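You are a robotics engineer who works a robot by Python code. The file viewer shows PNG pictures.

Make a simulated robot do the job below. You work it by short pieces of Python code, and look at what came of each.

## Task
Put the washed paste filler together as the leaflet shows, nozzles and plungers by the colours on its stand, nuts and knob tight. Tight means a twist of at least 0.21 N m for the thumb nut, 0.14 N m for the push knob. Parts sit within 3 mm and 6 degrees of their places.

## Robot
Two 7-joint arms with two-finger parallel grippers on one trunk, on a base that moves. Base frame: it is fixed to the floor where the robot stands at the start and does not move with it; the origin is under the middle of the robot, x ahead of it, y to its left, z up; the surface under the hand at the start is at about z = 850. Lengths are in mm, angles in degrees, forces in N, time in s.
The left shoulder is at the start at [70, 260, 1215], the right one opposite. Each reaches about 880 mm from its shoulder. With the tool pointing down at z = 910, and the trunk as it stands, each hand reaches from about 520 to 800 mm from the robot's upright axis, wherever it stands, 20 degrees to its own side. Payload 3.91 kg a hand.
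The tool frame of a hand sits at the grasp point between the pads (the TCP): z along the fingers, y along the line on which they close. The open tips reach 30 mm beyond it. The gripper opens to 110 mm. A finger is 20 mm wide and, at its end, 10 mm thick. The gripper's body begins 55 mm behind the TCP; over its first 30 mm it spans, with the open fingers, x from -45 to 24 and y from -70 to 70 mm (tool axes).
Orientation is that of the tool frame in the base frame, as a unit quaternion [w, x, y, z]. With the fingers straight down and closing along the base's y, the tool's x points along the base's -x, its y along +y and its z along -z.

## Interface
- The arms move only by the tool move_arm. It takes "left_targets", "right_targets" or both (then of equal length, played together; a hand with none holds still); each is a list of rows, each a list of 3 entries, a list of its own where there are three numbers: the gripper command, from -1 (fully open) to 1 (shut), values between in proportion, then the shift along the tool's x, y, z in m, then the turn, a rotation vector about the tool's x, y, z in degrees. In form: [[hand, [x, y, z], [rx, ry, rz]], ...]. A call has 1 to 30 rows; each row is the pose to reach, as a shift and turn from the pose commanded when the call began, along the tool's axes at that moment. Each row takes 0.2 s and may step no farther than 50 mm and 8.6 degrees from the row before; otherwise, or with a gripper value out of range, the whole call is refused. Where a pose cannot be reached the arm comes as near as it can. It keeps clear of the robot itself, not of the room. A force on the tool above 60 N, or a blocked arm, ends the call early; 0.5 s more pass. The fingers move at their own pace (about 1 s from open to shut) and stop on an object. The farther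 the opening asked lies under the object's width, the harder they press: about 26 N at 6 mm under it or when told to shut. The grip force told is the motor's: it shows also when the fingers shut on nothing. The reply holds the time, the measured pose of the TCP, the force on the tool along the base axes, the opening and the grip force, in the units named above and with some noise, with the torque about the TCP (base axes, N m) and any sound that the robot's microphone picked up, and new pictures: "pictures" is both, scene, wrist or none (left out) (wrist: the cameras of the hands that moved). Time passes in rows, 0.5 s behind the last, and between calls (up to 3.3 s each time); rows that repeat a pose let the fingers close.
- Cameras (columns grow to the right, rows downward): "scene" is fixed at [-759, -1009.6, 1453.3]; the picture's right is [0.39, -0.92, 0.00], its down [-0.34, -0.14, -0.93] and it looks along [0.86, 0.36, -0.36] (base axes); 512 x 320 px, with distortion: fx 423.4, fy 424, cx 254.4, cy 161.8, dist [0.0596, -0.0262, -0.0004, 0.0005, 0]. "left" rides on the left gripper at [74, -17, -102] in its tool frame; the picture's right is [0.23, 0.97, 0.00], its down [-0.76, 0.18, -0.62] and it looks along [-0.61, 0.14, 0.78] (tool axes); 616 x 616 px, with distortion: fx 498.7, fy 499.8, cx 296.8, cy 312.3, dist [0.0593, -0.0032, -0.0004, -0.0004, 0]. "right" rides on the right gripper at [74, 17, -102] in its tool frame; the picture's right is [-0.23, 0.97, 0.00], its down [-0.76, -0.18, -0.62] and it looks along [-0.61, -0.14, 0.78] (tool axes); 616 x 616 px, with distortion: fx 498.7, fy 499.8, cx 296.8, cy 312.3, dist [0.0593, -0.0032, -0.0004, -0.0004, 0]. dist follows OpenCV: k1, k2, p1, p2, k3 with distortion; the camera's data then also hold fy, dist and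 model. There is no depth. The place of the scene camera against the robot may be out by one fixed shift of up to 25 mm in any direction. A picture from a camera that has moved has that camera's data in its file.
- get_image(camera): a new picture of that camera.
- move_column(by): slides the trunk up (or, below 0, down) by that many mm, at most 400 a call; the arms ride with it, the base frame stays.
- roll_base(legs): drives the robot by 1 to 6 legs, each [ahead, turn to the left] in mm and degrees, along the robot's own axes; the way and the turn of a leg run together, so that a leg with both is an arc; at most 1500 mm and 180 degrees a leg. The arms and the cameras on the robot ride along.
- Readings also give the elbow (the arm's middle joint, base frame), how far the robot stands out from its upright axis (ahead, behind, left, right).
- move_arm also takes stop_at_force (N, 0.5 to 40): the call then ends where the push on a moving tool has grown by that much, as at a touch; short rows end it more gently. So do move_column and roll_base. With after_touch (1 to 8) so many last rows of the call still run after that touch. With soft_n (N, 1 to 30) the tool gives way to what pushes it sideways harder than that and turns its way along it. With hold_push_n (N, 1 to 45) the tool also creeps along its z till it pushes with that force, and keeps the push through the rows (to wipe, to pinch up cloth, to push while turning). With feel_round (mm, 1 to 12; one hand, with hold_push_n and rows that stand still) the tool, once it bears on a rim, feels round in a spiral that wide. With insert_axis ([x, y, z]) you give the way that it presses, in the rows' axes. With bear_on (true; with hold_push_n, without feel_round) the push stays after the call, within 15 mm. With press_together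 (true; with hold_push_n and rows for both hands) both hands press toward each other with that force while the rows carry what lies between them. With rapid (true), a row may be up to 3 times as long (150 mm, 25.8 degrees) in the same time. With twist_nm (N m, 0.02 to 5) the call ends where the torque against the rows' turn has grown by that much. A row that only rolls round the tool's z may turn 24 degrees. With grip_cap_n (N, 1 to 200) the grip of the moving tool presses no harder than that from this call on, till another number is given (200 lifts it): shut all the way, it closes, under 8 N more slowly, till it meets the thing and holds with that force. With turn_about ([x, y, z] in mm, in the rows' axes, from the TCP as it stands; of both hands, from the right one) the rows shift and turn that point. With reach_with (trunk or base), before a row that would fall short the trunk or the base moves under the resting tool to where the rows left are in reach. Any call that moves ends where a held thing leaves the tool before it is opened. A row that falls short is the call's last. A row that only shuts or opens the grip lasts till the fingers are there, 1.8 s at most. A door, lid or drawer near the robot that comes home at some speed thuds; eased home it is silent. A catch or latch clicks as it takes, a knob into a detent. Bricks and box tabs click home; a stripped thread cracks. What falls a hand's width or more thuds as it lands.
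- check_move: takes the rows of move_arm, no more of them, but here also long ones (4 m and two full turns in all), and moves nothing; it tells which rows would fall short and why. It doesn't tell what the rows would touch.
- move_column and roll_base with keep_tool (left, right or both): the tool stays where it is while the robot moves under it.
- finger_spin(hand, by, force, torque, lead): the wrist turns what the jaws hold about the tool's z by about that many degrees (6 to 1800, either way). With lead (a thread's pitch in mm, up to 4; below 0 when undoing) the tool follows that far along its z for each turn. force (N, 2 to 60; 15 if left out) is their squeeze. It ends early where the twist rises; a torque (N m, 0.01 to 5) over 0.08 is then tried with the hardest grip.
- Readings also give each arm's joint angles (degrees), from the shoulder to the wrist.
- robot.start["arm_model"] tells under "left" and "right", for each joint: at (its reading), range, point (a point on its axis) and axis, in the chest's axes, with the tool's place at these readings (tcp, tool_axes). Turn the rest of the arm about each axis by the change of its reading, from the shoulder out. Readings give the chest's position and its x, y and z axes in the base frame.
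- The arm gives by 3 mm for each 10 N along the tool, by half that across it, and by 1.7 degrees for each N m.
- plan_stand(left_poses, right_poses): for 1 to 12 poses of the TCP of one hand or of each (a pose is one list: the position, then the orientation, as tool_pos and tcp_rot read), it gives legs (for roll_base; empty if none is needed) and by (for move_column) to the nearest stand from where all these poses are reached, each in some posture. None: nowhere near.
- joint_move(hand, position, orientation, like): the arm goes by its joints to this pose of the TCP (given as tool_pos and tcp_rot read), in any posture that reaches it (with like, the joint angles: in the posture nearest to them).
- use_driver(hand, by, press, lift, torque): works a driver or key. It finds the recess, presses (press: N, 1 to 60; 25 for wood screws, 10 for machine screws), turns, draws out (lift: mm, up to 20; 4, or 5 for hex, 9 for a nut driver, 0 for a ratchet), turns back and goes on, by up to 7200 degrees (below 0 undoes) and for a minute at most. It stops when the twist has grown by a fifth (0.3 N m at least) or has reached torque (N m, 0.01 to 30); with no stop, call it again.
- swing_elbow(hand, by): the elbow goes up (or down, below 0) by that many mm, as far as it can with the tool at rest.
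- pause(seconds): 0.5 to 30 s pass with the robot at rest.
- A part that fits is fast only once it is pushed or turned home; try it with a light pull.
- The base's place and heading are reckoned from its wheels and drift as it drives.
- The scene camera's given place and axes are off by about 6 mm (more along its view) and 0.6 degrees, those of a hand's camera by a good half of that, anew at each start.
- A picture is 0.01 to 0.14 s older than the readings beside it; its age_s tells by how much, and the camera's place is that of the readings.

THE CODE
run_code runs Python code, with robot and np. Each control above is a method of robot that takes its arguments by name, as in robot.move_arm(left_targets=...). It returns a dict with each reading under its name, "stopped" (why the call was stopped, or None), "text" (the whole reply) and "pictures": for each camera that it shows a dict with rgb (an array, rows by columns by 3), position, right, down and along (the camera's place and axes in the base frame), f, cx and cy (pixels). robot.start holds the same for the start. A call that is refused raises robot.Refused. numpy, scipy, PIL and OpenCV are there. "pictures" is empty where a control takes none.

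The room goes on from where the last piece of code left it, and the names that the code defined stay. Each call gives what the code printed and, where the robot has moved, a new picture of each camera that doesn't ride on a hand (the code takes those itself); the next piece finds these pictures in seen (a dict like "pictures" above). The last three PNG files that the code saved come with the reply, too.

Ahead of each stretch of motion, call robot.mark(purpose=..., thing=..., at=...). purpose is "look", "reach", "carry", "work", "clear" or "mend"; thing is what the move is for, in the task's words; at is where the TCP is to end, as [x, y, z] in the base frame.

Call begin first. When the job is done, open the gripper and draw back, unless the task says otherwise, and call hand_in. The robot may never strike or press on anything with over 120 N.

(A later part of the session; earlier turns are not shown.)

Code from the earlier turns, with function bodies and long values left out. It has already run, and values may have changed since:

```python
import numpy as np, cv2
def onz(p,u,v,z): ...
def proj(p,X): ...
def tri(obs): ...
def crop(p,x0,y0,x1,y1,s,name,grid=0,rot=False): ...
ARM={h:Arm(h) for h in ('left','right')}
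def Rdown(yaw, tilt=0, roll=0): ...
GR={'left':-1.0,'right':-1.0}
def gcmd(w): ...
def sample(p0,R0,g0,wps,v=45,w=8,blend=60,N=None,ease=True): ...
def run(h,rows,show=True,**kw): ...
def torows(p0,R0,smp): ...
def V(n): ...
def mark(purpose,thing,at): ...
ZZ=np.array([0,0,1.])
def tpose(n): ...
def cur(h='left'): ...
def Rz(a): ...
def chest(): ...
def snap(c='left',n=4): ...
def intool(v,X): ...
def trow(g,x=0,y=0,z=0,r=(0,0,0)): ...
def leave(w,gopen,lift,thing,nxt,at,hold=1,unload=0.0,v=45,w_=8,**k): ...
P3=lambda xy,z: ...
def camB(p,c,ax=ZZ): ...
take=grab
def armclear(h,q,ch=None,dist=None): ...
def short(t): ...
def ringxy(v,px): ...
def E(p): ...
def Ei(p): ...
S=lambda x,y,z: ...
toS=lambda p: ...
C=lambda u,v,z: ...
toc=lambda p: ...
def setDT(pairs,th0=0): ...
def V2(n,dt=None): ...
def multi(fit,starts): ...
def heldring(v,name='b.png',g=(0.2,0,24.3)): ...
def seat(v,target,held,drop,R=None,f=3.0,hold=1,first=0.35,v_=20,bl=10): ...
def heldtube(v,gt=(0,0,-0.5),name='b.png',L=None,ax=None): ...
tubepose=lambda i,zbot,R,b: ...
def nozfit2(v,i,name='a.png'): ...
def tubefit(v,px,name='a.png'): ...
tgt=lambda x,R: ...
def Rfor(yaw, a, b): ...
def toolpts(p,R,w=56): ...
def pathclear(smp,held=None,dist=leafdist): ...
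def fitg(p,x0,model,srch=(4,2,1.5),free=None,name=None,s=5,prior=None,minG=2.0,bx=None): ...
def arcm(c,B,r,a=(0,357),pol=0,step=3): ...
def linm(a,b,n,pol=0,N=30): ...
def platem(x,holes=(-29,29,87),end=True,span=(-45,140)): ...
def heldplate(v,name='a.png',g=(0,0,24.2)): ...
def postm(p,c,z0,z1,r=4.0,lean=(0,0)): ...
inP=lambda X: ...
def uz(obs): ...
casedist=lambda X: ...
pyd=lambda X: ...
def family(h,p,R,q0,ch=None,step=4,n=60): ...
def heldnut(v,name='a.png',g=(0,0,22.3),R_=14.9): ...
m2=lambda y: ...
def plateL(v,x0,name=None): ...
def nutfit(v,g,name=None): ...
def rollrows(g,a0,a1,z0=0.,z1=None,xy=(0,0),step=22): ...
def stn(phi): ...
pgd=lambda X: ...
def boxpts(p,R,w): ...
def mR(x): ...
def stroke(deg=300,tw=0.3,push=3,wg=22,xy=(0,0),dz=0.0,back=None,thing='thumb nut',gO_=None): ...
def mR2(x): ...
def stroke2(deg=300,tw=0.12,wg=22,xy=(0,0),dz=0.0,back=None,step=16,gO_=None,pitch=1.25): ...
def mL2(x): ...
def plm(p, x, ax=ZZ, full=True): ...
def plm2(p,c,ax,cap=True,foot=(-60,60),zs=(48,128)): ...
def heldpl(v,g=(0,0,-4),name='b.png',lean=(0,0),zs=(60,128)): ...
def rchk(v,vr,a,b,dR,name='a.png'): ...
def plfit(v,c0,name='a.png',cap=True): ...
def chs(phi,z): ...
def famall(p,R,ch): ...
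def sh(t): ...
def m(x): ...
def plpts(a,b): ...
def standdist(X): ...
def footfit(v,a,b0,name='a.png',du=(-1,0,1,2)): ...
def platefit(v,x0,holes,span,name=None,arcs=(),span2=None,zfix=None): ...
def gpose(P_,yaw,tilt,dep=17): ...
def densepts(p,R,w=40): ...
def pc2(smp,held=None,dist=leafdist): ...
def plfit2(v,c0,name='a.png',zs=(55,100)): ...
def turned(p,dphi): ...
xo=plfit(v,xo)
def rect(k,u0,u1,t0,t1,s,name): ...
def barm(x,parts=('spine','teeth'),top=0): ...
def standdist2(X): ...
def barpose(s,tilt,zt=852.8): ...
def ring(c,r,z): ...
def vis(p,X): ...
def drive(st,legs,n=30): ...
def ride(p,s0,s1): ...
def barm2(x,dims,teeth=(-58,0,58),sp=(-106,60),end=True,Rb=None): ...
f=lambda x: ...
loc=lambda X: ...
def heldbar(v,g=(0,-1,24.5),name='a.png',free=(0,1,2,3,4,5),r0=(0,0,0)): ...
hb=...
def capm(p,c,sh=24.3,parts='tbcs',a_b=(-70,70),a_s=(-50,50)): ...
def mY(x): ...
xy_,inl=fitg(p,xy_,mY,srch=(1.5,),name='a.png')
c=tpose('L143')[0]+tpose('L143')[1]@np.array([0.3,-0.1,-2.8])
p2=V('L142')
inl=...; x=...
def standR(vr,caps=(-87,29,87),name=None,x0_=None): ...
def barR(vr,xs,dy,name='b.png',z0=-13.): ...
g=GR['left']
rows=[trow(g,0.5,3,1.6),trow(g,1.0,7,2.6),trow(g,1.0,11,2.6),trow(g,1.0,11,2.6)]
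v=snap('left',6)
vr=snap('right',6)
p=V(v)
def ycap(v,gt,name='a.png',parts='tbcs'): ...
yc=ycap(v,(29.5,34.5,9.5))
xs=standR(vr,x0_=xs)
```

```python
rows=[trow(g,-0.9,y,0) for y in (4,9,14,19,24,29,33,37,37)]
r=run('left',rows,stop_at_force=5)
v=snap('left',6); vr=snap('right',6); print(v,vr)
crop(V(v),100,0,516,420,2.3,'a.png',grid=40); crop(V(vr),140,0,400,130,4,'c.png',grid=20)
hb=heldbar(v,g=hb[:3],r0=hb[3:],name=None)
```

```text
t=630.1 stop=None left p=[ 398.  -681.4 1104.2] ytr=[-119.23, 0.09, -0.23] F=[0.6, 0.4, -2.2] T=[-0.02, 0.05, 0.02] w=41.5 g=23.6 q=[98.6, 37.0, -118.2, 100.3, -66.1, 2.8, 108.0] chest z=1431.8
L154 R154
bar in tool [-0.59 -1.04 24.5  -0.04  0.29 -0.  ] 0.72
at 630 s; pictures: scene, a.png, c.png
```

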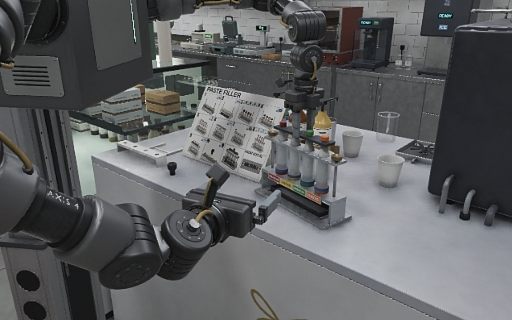

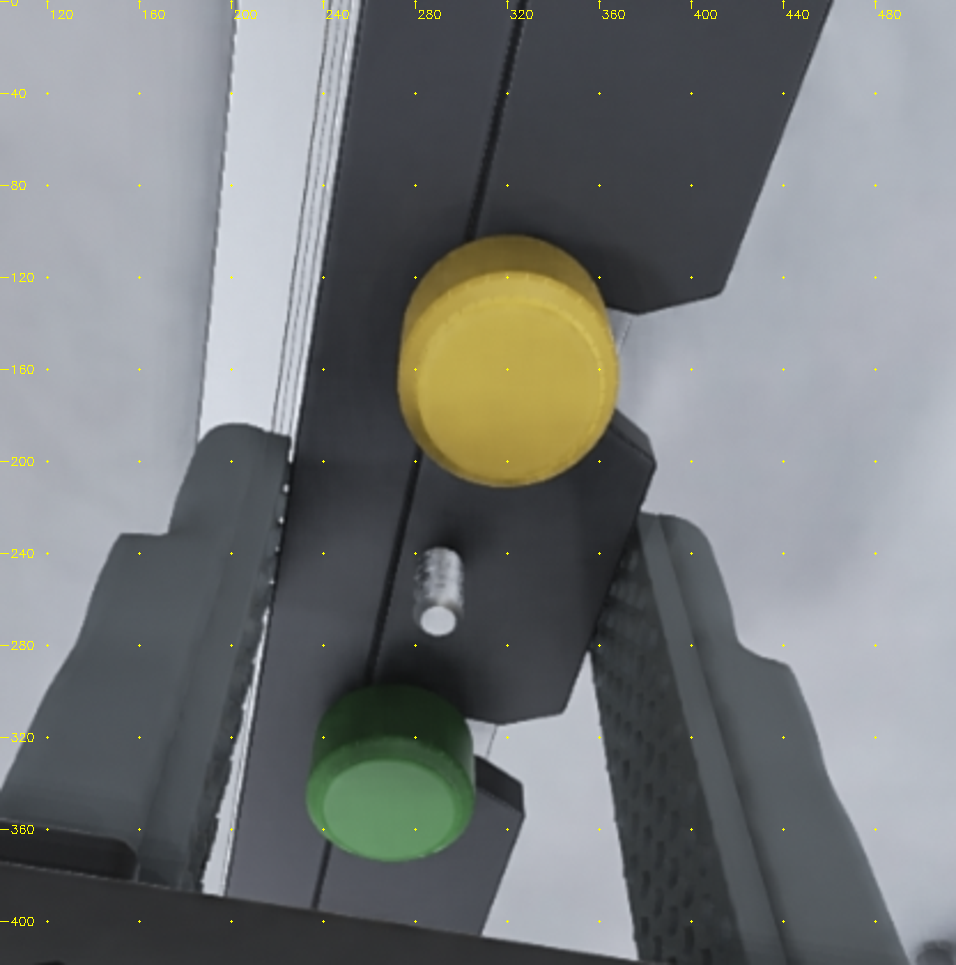

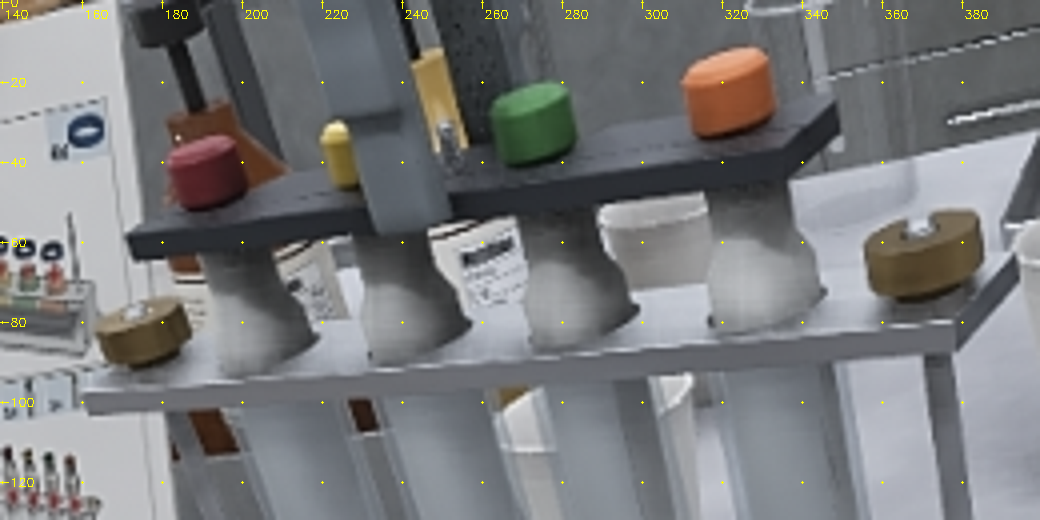

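```python
yc=ycap(v,(29,-1,9),'a.png',parts='tcb'); gc=ycap(v,(-29,-1,9),'b.png',parts='tcb')
print('bar origin',hb[:3])
xs=standR(vr,x0_=xs,name='c.png')
tp,tR=tpose(v); print('stud in S',toS(tp+tR@hb[:3]).round(2))
```

```text
cap in tool [29.78 -0.73  7.83] 0.52
cap in tool [-26.86  -1.56   6.97] 0.68
bar origin [-0.58850493 -1.04238457 24.50119812]
stand(R) [ 392.96 -681.17 1039.19 -119.18   57.15] 0.61
stud in S [2.70000e-01 7.00000e-01 1.07974e+03]
at 630 s; pictures: a.png, b.png, c.png
```

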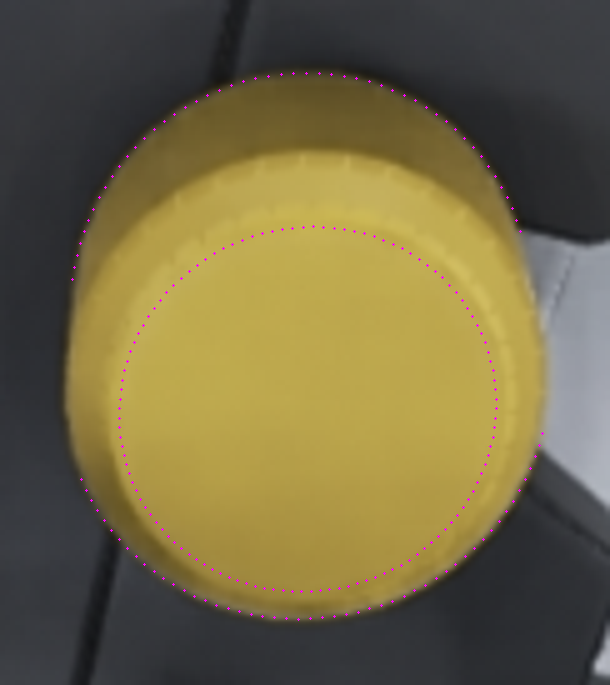

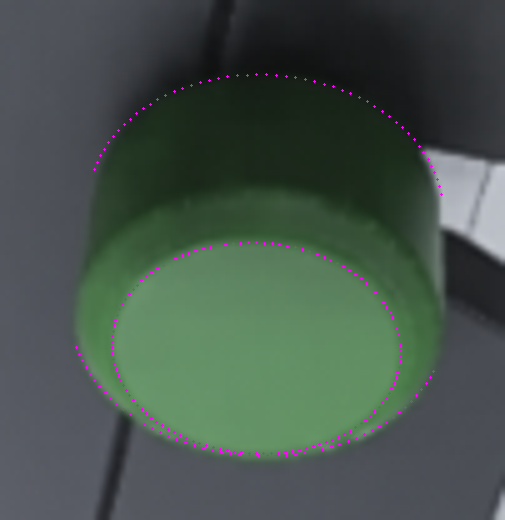

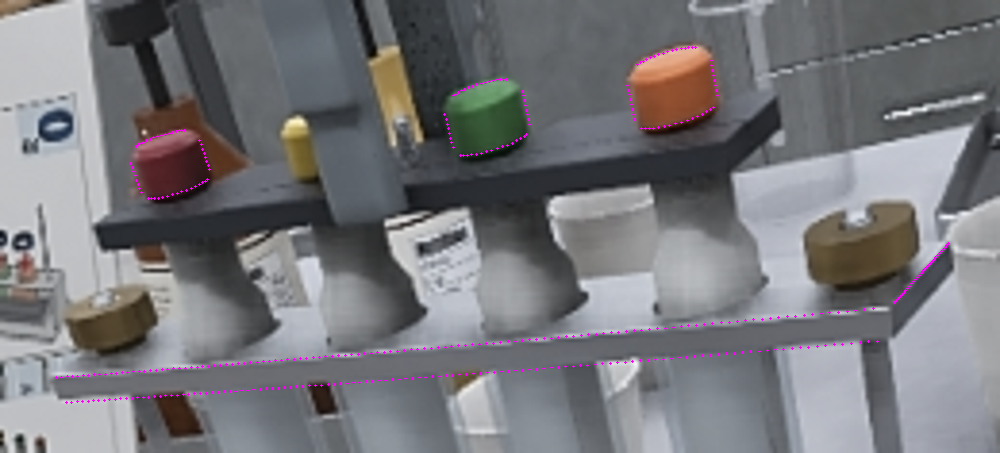

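```python
mark('work','push bar',cur()[0])
rows=[trow(g,0.4,y,0.5) for y in (0.8,1.6,2.4,3.0,3.0)]
r=run('left',rows,stop_at_force=2.5); print(r['text'][-300:])
v=snap('left',6); vr=snap('right',6); print(v,vr)
yc=ycap(v,(29,-1,8),None,parts='tcb'); gc=ycap(v,(-28,-1,8),None,parts='tcb')
tp,tR=tpose(v); print('stud in S',toS(tp+tR@hb[:3]).round(2))
crop(V(vr),140,0,400,130,4,'c.png',grid=20)
```

```text
t=631.4 stop=stopped in row 4 (left hand): the force on the tool changed by as much as was asked; the commanded pose now lies on the row's line, as far along as the tool got left p=[ 398.1 -682.  1103.7] ytr=[-119.2, 0.1, -0.11] F=[-0.8, 0.8, -1.2] T=[0.03, 0.04, 0.02] w=41.5 g=23.5 q=[98.4, 37.0, -118.2, 100.0, -66.1, 2.8, 107.7] chest z=1431.8
   >> ["stopped in row 4 (left hand): the force on the tool changed by as much as was asked; the commanded pose now lies on the row's line, as far along as the tool got"]
sition: [-23.5, -254.3, 1431.8]
chest axes: [[0.2581, -0.9661, -0.0001], [0.9661, 0.2581, 0.0001], [-0.0001, -0.0001, 1.0]]
stops so far: 2
stopped in row 4 (left hand): the force on the tool changed by as much as was asked; the commanded pose now lies on the row's line, as far along as the tool got
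L155 R155
cap in tool [29.86 -1.72  6.92] 0.55
cap in tool [-26.71  -1.87   5.8 ] 0.77
stud in S [9.80000e-01 1.17000e+00 1.07928e+03]
at 631 s; pictures: scene, c.png
```

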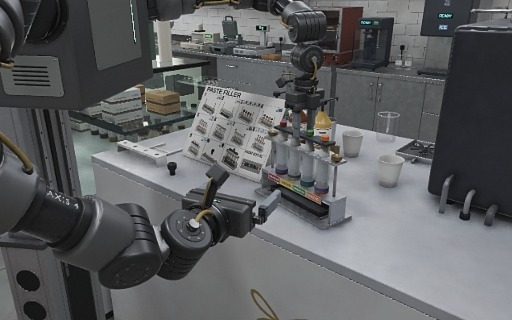

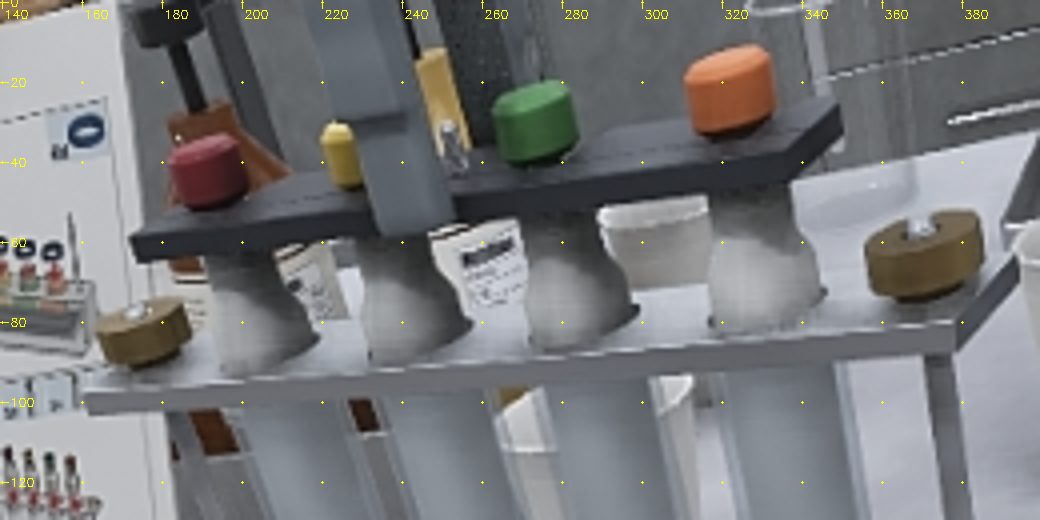

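```python
p=V('R130'); crop(p,25,225,90,285,12,'a.png',grid=10)
KN=E(np.array([430,-192,893.])); print(KN, proj(p,KN[None]))
Rk=Rdown(288); gK=gcmd(56)
p0,R0=cur()
w=[(S(-135,5,1145),Rdown(252),gK),(C(-230,250,1060),Rdown(265),gK),(C(-110,190,985),Rdown(280),gK),(P3(KN[:2],945),Rk,gK)]
smp=sample(p0,R0,gK,[(p0+ZZ*46,R0,gK,20)]+w,v=42,w=8); print(len(smp),pc2(smp),pc2(smp,dist=standdist2))
back=[(P3(KN[:2],900),Rk),(P3(KN[:2],930),Rk),(C(-110,180,965),Rk),(C(-230,245,1050),Rk),(S(-165,0,1175),Rk),(S(0,0,1170),Rk),(S(0,0,1133),Rk)]
print(sh(robot.check_move(left_targets=torows(p0,R0,smp+[(a_,b_,0) for a_,b_ in back]))['text']))
qq,e=ARM['left'].ik(chest()[1].T@(P3(KN[:2],900)-chest()[0]),chest()[1].T@Rk,np.array([100,100,-120,120,-60,-20,50.])); print(qq.round(),e)
for q in family('left',P3(KN[:2],900),Rk,qq)[::4]: print(q.round(),armclear('left',q)[0])
```

```text
[ 429.9476578 -190.4704136  893.       ] [[ 47.33676119 250.47749172]]
17 [224. 215. 177. 142. 113.  93.  78.  64.  53.  49.  52.  57.  69.  89.
 114. 131. 139.] [ 29.  33.  34.  28.  39.  46.  59.  85. 115. 137. 164. 191. 219. 246.
 265. 280. 288.]
ok
[  39.   78. -140.  122.   14.  -40.   93.] 0.09588140235315779
[-49.  19.  40. 119. -83. -49.  66.] {'upper': 418, 'elbow': 393, 'col1': 345, 'mid': 310, 'col2': 243, 'j5': 196, 'j6': 196, 'fl': 173}
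[-58.  33.  25. 120. -62. -45.  71.] {'upper': 398, 'elbow': 360, 'col1': 327, 'mid': 298, 'col2': 237, 'j5': 196, 'j6': 196, 'fl': 173}
[-64.  50.  10. 121. -41. -42.  77.] {'upper': 361, 'elbow': 307, 'col1': 291, 'mid': 276, 'col2': 227, 'j5': 195, 'j6': 197, 'fl': 173}
[-63.  66.  -8. 122. -21. -41.  82.] {'upper': 323, 'elbow': 258, 'col1': 252, 'mid': 253, 'col2': 219, 'j5': 194, 'j6': 197, 'fl': 173}
[-52.  76. -31. 122.  -8. -40.  86.] {'upper': 300, 'elbow': 232, 'col1': 228, 'mid': 237, 'col2': 214, 'j5': 193, 'j6': 198, 'fl': 173}
[-33.  80. -56. 122.  -1. -40.  88.] {'upper': 290, 'elbow': 220, 'col1': 218, 'mid': 230, 'col2': 212, 'j5': 192, 'j6': 199, 'fl': 173}
[-12.  82. -80. 122.   3. -40.  90.] {'upper': 284, 'elbow': 213, 'col1': 212, 'mid': 226, 'col2': 211, 'j5': 192, 'j6': 199, 'fl': 173}
[   9.   81. -104.  122.    7.  -40.   91.] {'upper': 278, 'elbow': 206, 'col1': 206, 'mid': 222, 'col2': 208, 'j5': 191, 'j6': 200, 'fl': 173}
[  29.   80. -128.  122.   11.  -40.   92.] {'upper': 271, 'elbow': 198, 'col1': 200, 'mid': 217, 'col2': 204, 'j5': 191, 'j6': 200, 'fl': 173}
at 631 s; pictures: scene, a.png
```

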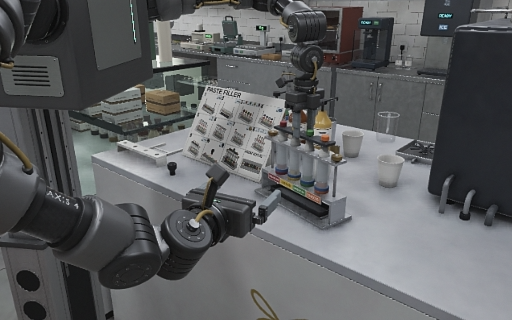

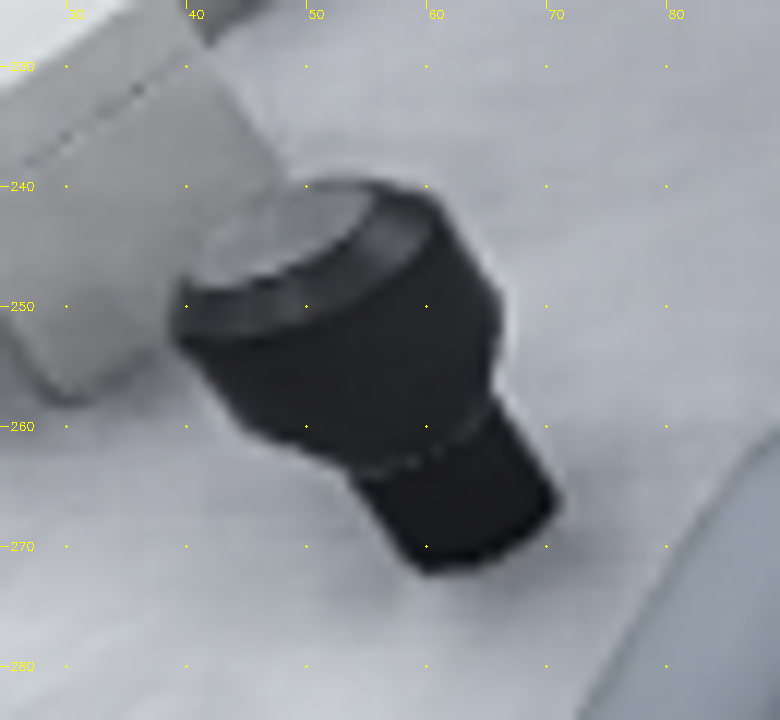

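```python
w[-1]=(P3(KN[:2],950),Rk,gK)
r=leave(w,gK,46,'push bar','push knob',P3(KN[:2],905),hold=2,v=42)
v=snap('left',6); vr=snap('right',6); print(v,vr)
crop(V(v),150,0,500,380,2.5,'a.png',grid=20); crop(V(vr),140,0,400,130,4,'c.png',grid=20)
```

```text
t=636.1 stop=None left p=[ 432.2 -189.5  950.4] ytr=[-72.3, -0.08, 0.35] F=[0.2, -0.2, -0.7] T=[0.02, -0.02, 0.0] w=55.5 g=0.0 q=[47.1, 88.6, -142.6, 130.8, 7.3, -41.9, 89.0] chest z=1427.9
L156 R156
at 636 s; pictures: scene, a.png, c.png
```

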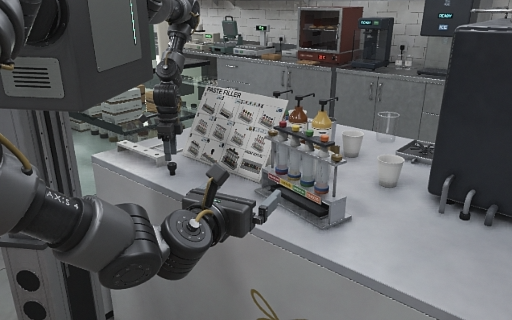

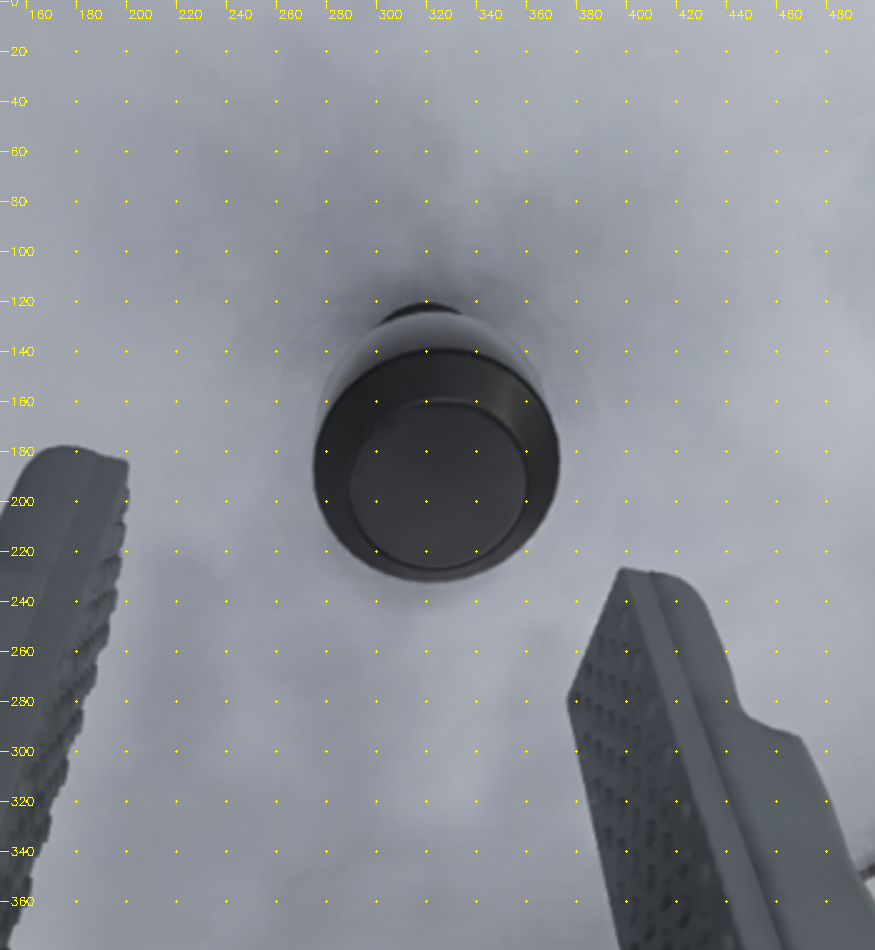

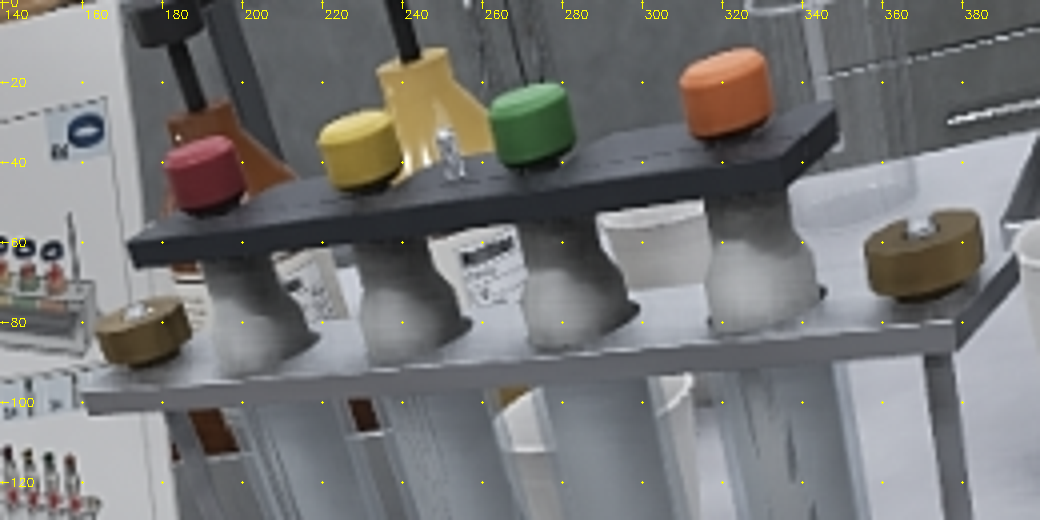

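```python
p=V(v); pr_=V('R130')
cT=tri([(p,(324.5,193)),(pr_,(48.3,244))]) if False else None
def side(pp,c,r0,z0,r1,z1,n=10):
    B=camB(pp,c); return [linm(c+B[:,1]*s*r0+ZZ*z0,c+B[:,1]*s*r1+ZZ*z1,B[:,1]*s,0,n) for s in (-1,1)]
def knm(pp,c,d,view):
    r1,r2,r3,H,h1,h2,h3=d; B=camB(pp,c)
    if view=='top': return [arcm(c+ZZ*H,B,r1),arcm(c+ZZ*h1,B,r2),arcm(c+ZZ*h2,B,r2,(-45,45)),arcm(c,B,r3,(-35,35))]
    return [arcm(c+ZZ*H,B,r1,(-80,80),step=8),arcm(c+ZZ*h1,B,r2,(-80,80),step=8),arcm(c,B,r3,(-70,70),step=8)]+side(pp,c,r2,h2+1,r2,h1-1)+side(pp,c,r3,1,r3,h3-2)+side(pp,c,r3+1.5,h3+(h2-h3)*1.5/(r2-r3),r2-1,h2-(h2-h3)/(r2-r3))
cR=onz(pr_,64,267.5,852); print(cR)
xk,inl=fitg(pr_,np.r_[cR,12,17,10,48,43,28,19],lambda x:knm(pr_,x[:3],x[3:],'side'),srch=(3,2,1.5),free=[0,1,3,4,5,6,7,8,9],name='b.png',s=14); print(xk.round(2),inl)
cL=onz(p,324.5,193,850.5+xk[6]); cL[2]=850.5
xl,inl=fitg(p,np.r_[cL,xk[3:]],lambda x:knm(p,x[:3],x[3:],'top'),srch=(4,2,1.5),free=[0,1,3,4,5,7,8],name='a.png',s=7); print(xl.round(2),inl,intool(v,xl[:3]).round(2))
```

```text
[ 444.21856575 -183.05238639  852.        ]
[ 441.41 -186.45  852.     11.71   16.5     9.75   45.4    47.63   24.44
   15.9 ] 0.88
[ 440.53 -183.1   850.5    11.65   17.14    9.3    45.4    43.79   28.38
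   15.9 ] 0.56 [  3.37   9.05 100.06]
at 636 s; pictures: b.png, a.png
```

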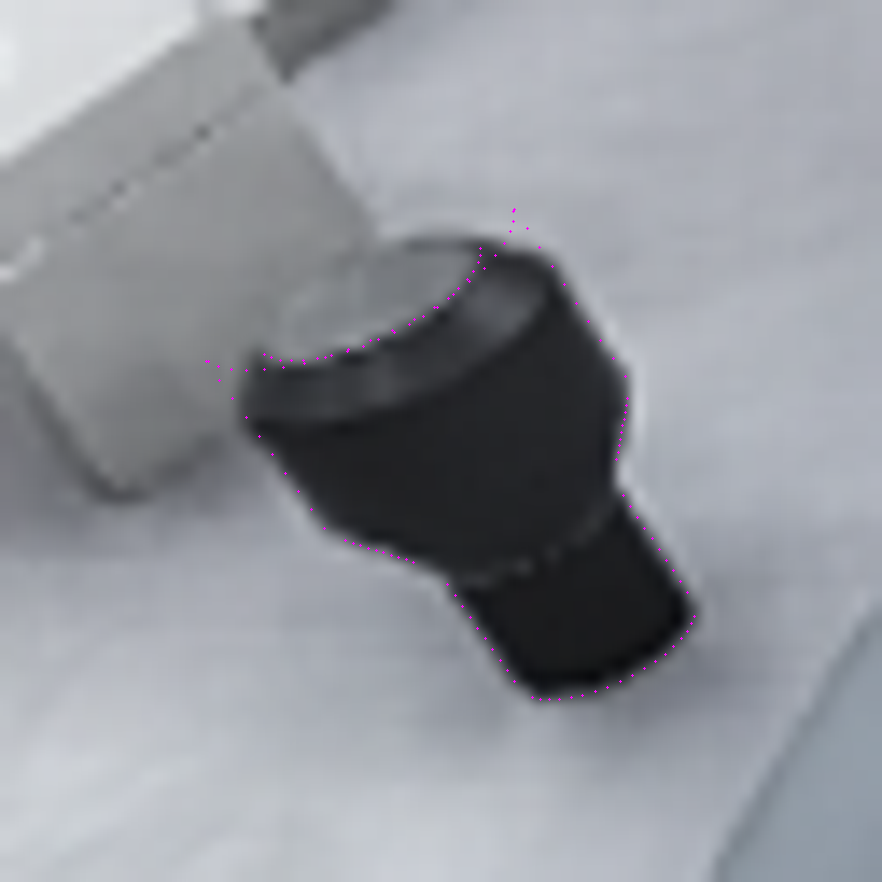

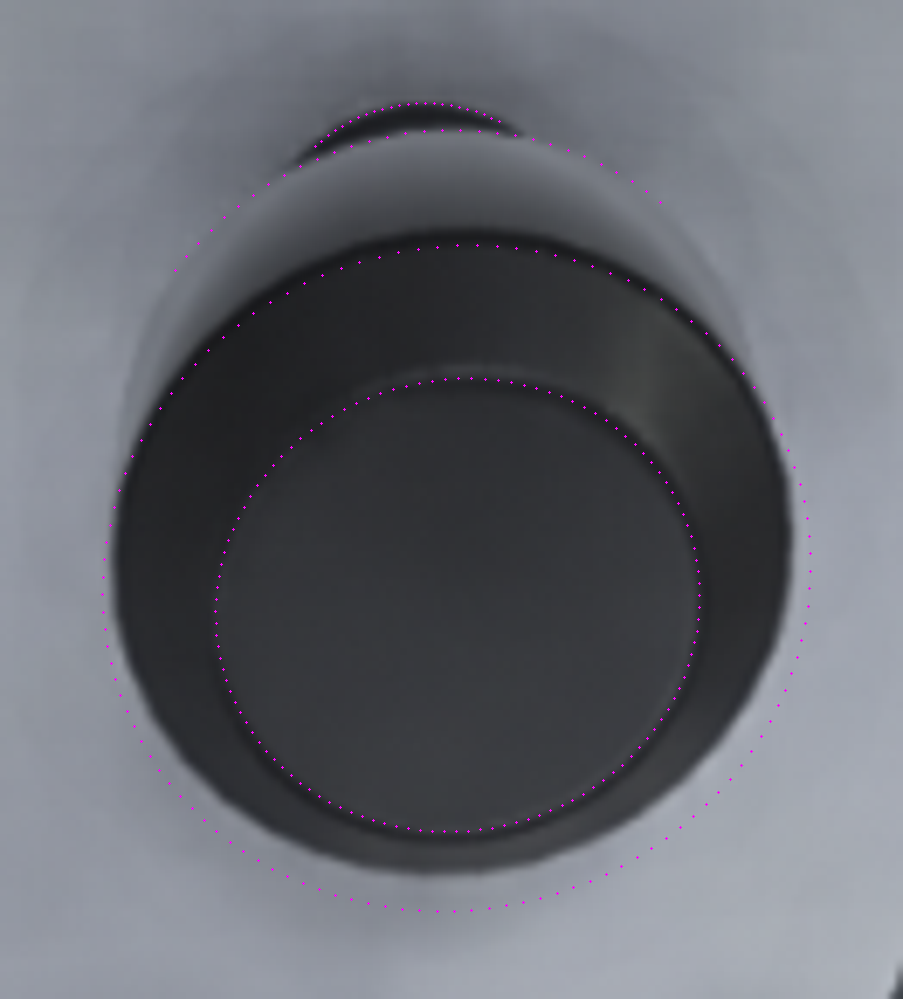

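```python
xk,inl=fitg(pr_,np.r_[xk[:3],11.8,16.5,9.7,45.4,40,24.5,16],lambda x:knm(pr_,x[:3],x[3:],'side'),srch=(1.5,1.5),free=[0,1,3,4,5,6,7,8,9]); print(xk.round(2),inl)
xl,inl=fitg(p,np.r_[xl[:3],11.8,16.5,9.6,45.2,40,24.5,16],lambda x:knm(p,x[:3],x[3:],'top'),srch=(3,2,1.5),free=[0,1,3,4,5,7,8],name='a.png',s=7); print(xl.round(2),inl,intool(v,xl[:3]).round(2))
```

```text
[ 441.38 -186.45  852.     11.81   16.56    9.77   45.46   40.58   24.49
   15.86] 0.94
[ 440.57 -183.21  850.5    11.66   16.84    9.41   45.2    40.4    27.04
   16.  ] 0.9 [  3.25   9.05 100.06]
at 636 s; pictures: a.png
```

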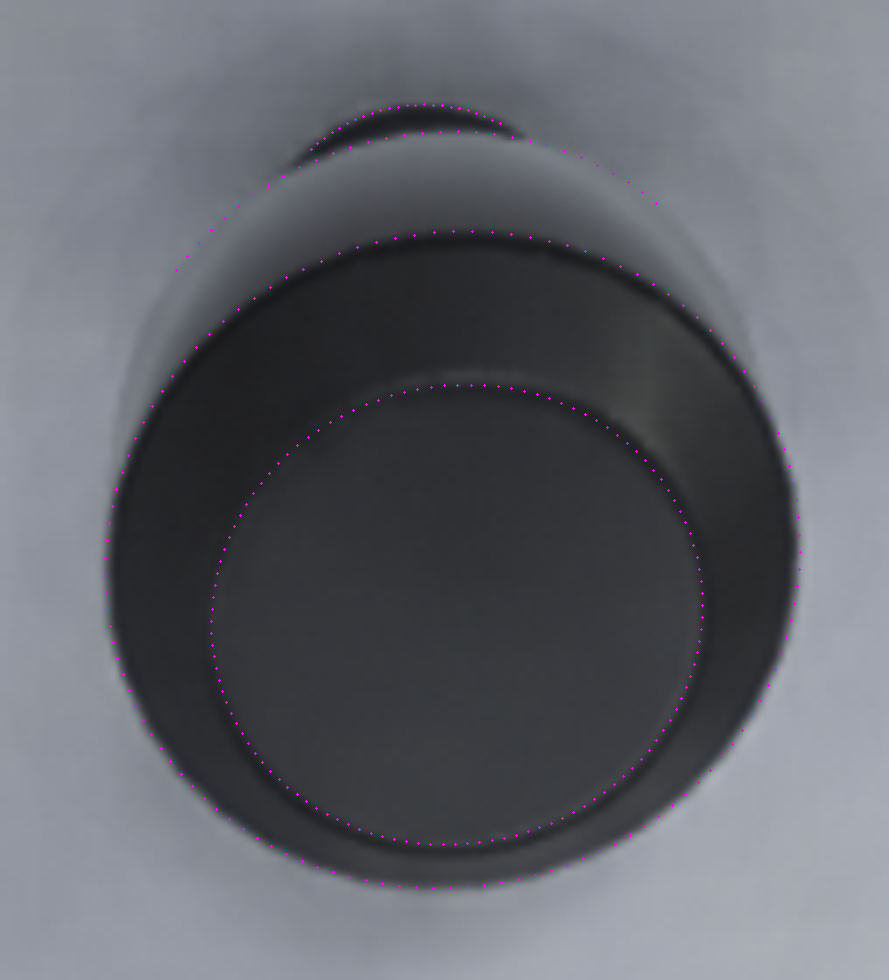

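```python
KD=xl[3:].copy()
r=take(v,xl[:3]+ZZ*53,Rk,48,26,'push knob',first=0.35)
v=snap('left',6); print(v); p=V(v)
def heldknob(v,g=(0,0,53),name='a.png',lean=True):
    p=V(v); tp,tR=tpose(v); r1,r2,r3,H,h1,h2,h3=KD
    def m(x):
        ax=-(tR@np.array([x[3],x[4],100.])); ax/=np.linalg.norm(ax); c=tp+tR@x[:3]; B=camB(p,c+ax*40,ax)
        return [arcm(c+ax*H,B,r1),arcm(c+ax*h1,B,r2,(-60,60)),arcm(c+ax*h1,B,r2,(130,230)),arcm(c+ax*h2,B,r2,(-45,45)),arcm(c,B,r3,(-35,35))]
    fr=[0,1,2,3,4] if lean else [0,1,2]
    x,inl=multi(lambda s:fitg(p,s,m,srch=(3,2,1.5),free=fr),[np.r_[np.array(g)+[d,0,e],0,0] for d in (-2,-1,0,1,2) for e in (-1,1)])
    x,inl=fitg(p,x,m,srch=(1.5,),name=name,s=6,free=fr); print('knob base in tool, lean %',x.round(2),inl); return x
hk=heldknob(v,lean=False); hk2=heldknob(v,g=hk[:3],name='b.png')
```

```text
shift [  8.2   6.2 -47. ]
t=638.8 stop=None left p=[ 438.9 -184.2  904.2] ytr=[-71.74, 0.06, -0.14] F=[-0.5, -0.2, -0.1] T=[-0.02, 0.02, -0.07] w=32.7 g=25.2 q=[34.0, 81.4, -134.0, 121.8, 12.2, -38.2, 91.6] chest z=1429.7
L157
knob base in tool, lean % [-0.61 -0.39 52.65  0.    0.  ] 0.56
knob base in tool, lean % [-0.72  0.16 52.7  -0.22  1.3 ] 0.62
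at 639 s; pictures: scene, a.png, b.png
```

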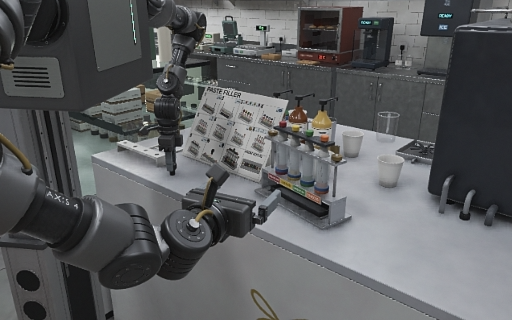

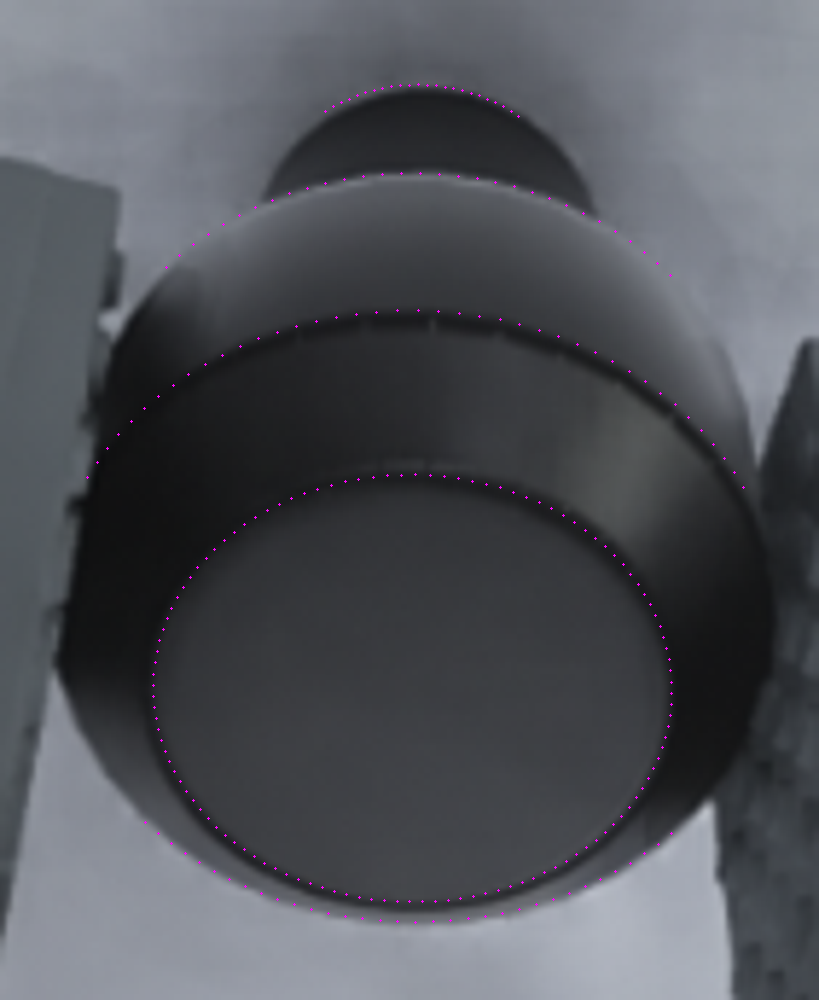

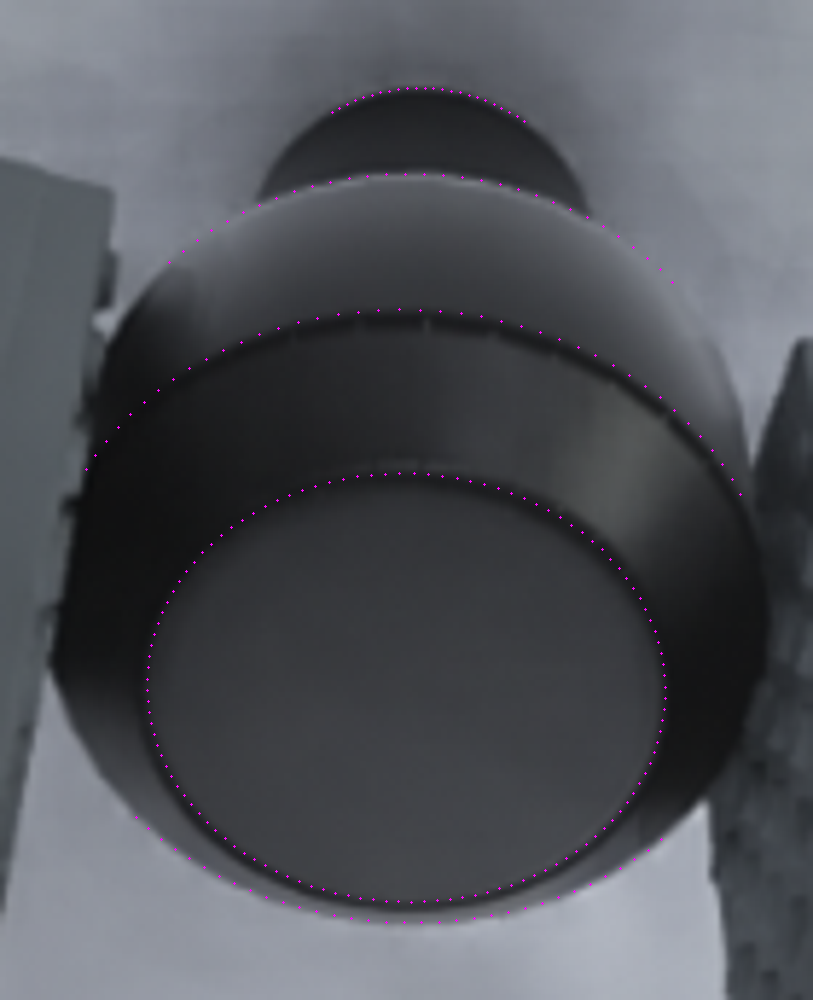

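```python
hk=np.array([-0.6,-0.1,52.7]); p0,R0=cur()
kp=np.array([[r_*np.cos(t),r_*np.sin(t),z] for r_,z in ((10,53),(17,27)) for t in np.radians(np.arange(0,360,30))])
end=S(0,0.5,1119)-Rk@hk
w=[(p0+ZZ*32,R0,None,18),(C(-110,180,970),Rk),(C(-225,240,1055),Rk),(S(-175,0,1178),Rk,None,40),(end,Rk)]
smp=sample(p0,R0,GR['left'],w,v=42,w=8); d1,d2=pc2(smp,kp),pc2(smp,kp,standdist2); print(len(smp),d1,d2)
t=sh(robot.check_move(left_targets=torows(p0,R0,smp+[(S(0,0,1130),Rk,0)]))['text']); print(t)
if t=='ok' and d2.min()>=18 and d1.min()>=25:
    mark('carry','push knob',S(0,0.5,1133))
    r=run('left',torows(p0,R0,smp+[smp[-1]]*2))
    v=snap('left',6); vr=snap('right',6); print(v,vr)
    crop(V(v),100,0,516,380,2.3,'a.png',grid=20); crop(V(vr),140,0,400,130,4,'c.png',grid=20)
```

```text
18 [136. 126. 104.  86.  74.  69.  67.  70.  78.  93. 108. 124. 139. 158.
 183. 207. 223. 232.] [290. 275. 252. 228. 197. 166. 139. 120. 110.  84.  70.  62.  57.  29.
  25.  23.  22.  23.]
ok
t=643.1 stop=None left p=[ 396.7 -679.2 1170.2] ytr=[-71.79, -0.08, -0.15] F=[0.4, 0.9, -0.7] T=[-0.02, -0.02, -0.01] w=32.7 g=25.3 q=[106.1, 38.4, -115.3, 104.2, -72.3, 8.7, 157.6] chest z=1428.1
L158 R158
at 643 s; pictures: scene, a.png, c.png
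```

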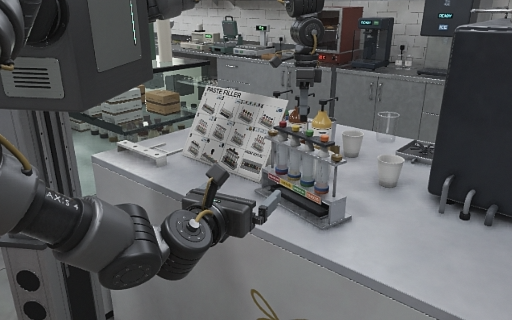

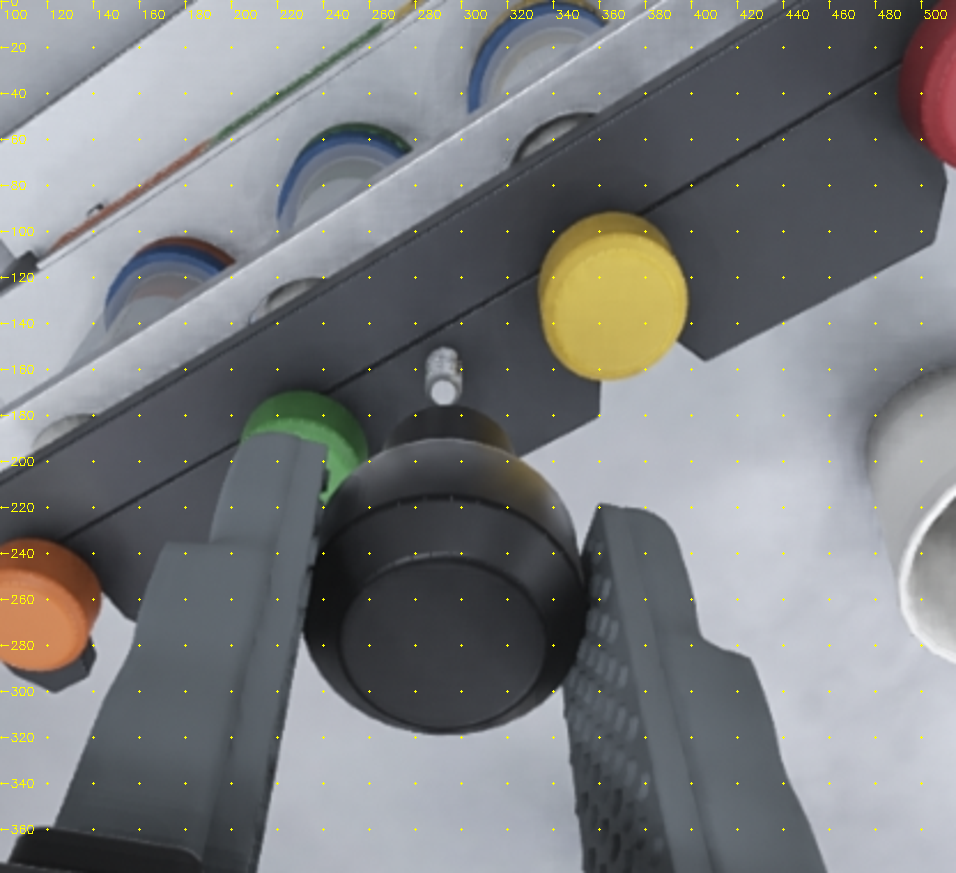

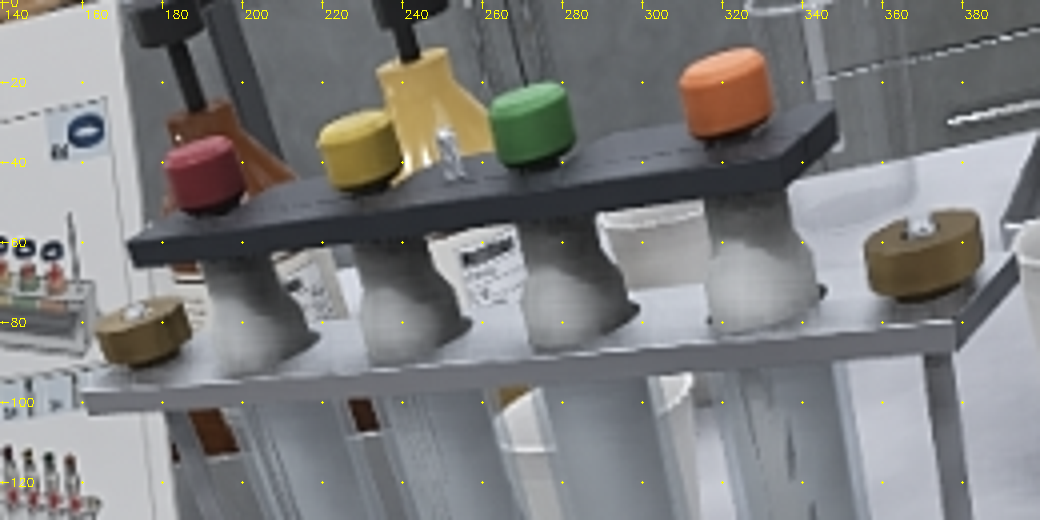

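```python
p=V(v)
def barW(v,x0,name='a.png',stud=True,segs=None):
    p=V(v)
    def m(x):
        B=Rz(x[3]); c=x[:3]; ex,ey=B[:,0],B[:,1]; P=lambda a,b,h=0:c+ex*a+ey*b+ZZ*h   # S-like axes: spine at -y
        mm=[linm(P(-55,-20,-8),P(100,-20,-8),-ey,1,100),linm(P(-74,21.9),P(-42,21.9),ey,1,30),linm(P(-16,21.9),P(-2,21.9),ey,1,15),
            linm(P(-35.6,14.5),P(-39,21),ex,1,8),linm(P(-22.4,14.5),P(-19,21),-ex,1,8),linm(P(-80.4,14.5),P(-77,21),-ex,1,8),linm(P(-70,-6.3),P(-45,-6.3),ey,0,2)]
        if stud: mm.append(arcm(P(0,0,12),B,2.0,step=12))
        return mm
    x,inl=fitg(p,x0,m,srch=(5,3,1.5),name=name); print('bar',x.round(2),inl,'in tool',intool(v,x[:3]).round(2)); return x
st_=onz(p,292.3,169.5,1090.7); print(st_)
xb=barW(v,np.r_[st_[:2],1078.7,-119.3])
yc=ycap(v,intool(v,xb[:3]-Rz(xb[3])[:,0]*29+ZZ*17),'b.png',parts='tcb'); tp,tR=tpose(v); print(tp+tR@yc)
hk2=heldknob(v,g=hk,name=None)
```

```text
[ 395.73166394 -680.19420193 1090.7       ]
bar [ 396.41 -681.35 1076.33 -119.34] 0.86 in tool [-2.07 -0.72 93.81]
cap in tool [18.6  21.36 74.46] 0.64
[ 410.97375674 -654.83112743 1095.65205663]
knob base in tool, lean % [-0.74 -0.07 52.66 -0.41  0.63] 0.82
at 643 s; pictures: a.png, b.png
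```

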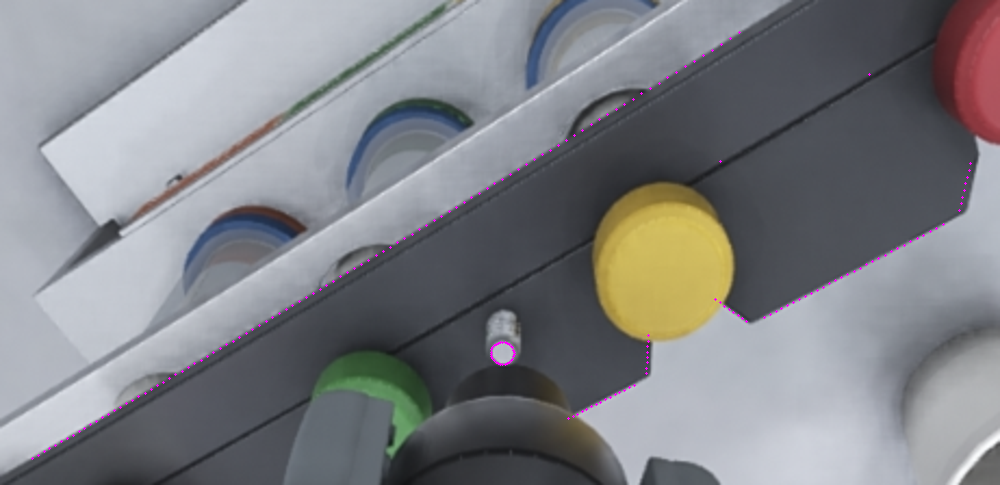

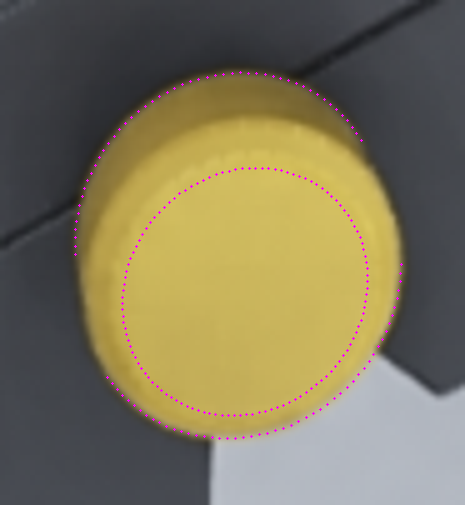

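```python
hk=np.array([-0.7,-0.1,52.7]); stud=np.array([396.25,-681.1,1089.0])
r=seat(v,stud,hk,11,R=Rk,f=2.5,first=0.45)
v=snap('left',6); vr=snap('right',6); print(v,vr)
crop(V(v),100,0,516,380,2.3,'a.png',grid=20); crop(V(vr),200,0,300,75,9,'c.png',grid=20)
def barW2(v,x0,name='b.png'):
    p=V(v)
    def m(x):
        B=Rz(x[3]); c=x[:3]; ex,ey=B[:,0],B[:,1]; P=lambda a,b,h=0:c+ex*a+ey*b+ZZ*h
        return [linm(P(-45,-20,-8),P(100,-20,-8),-ey,1,100),linm(P(-74,21.9),P(-42,21.9),ey,1,30),linm(P(-35.6,14.5),P(-39,21),ex,1,8),linm(P(-22.4,14.5),P(-19,21),-ex,1,8)]
    x,inl=fitg(p,x0,m,srch=(7,4,2,1.5),name=name); print('bar',x.round(2),inl,'in tool',intool(v,x[:3]).round(2)); return x
xb2=barW2(v,xb)
```

```text
shift [ -0.6  -1.2 -28.4]
t=645.4 stop=stopped in row 4 (left hand): the force on the tool changed by as much as was asked; the commanded pose now lies on the row's line, as far along as the tool got left p=[ 395.9 -680.4 1134.8] ytr=[-72.23, -0.03, -0.29] F=[-0.6, 0.7, 0.6] T=[-0.01, 0.05, -0.03] w=32.7 g=25.1 q=[101.7, 38.0, -115.7, 102.6, -69.9, 5.3, 156.1] chest z=1428.1
   >> ["stopped in row 4 (left hand): the force on the tool changed by as much as was asked; the commanded pose now lies on the row's line, as far along as the tool got"]
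L159 R159
bar [ 397.16 -682.18 1076.23 -119.54] 0.9 in tool [-2.03  0.97 58.53]
at 645 s; pictures: scene, a.png, c.png, b.png
```

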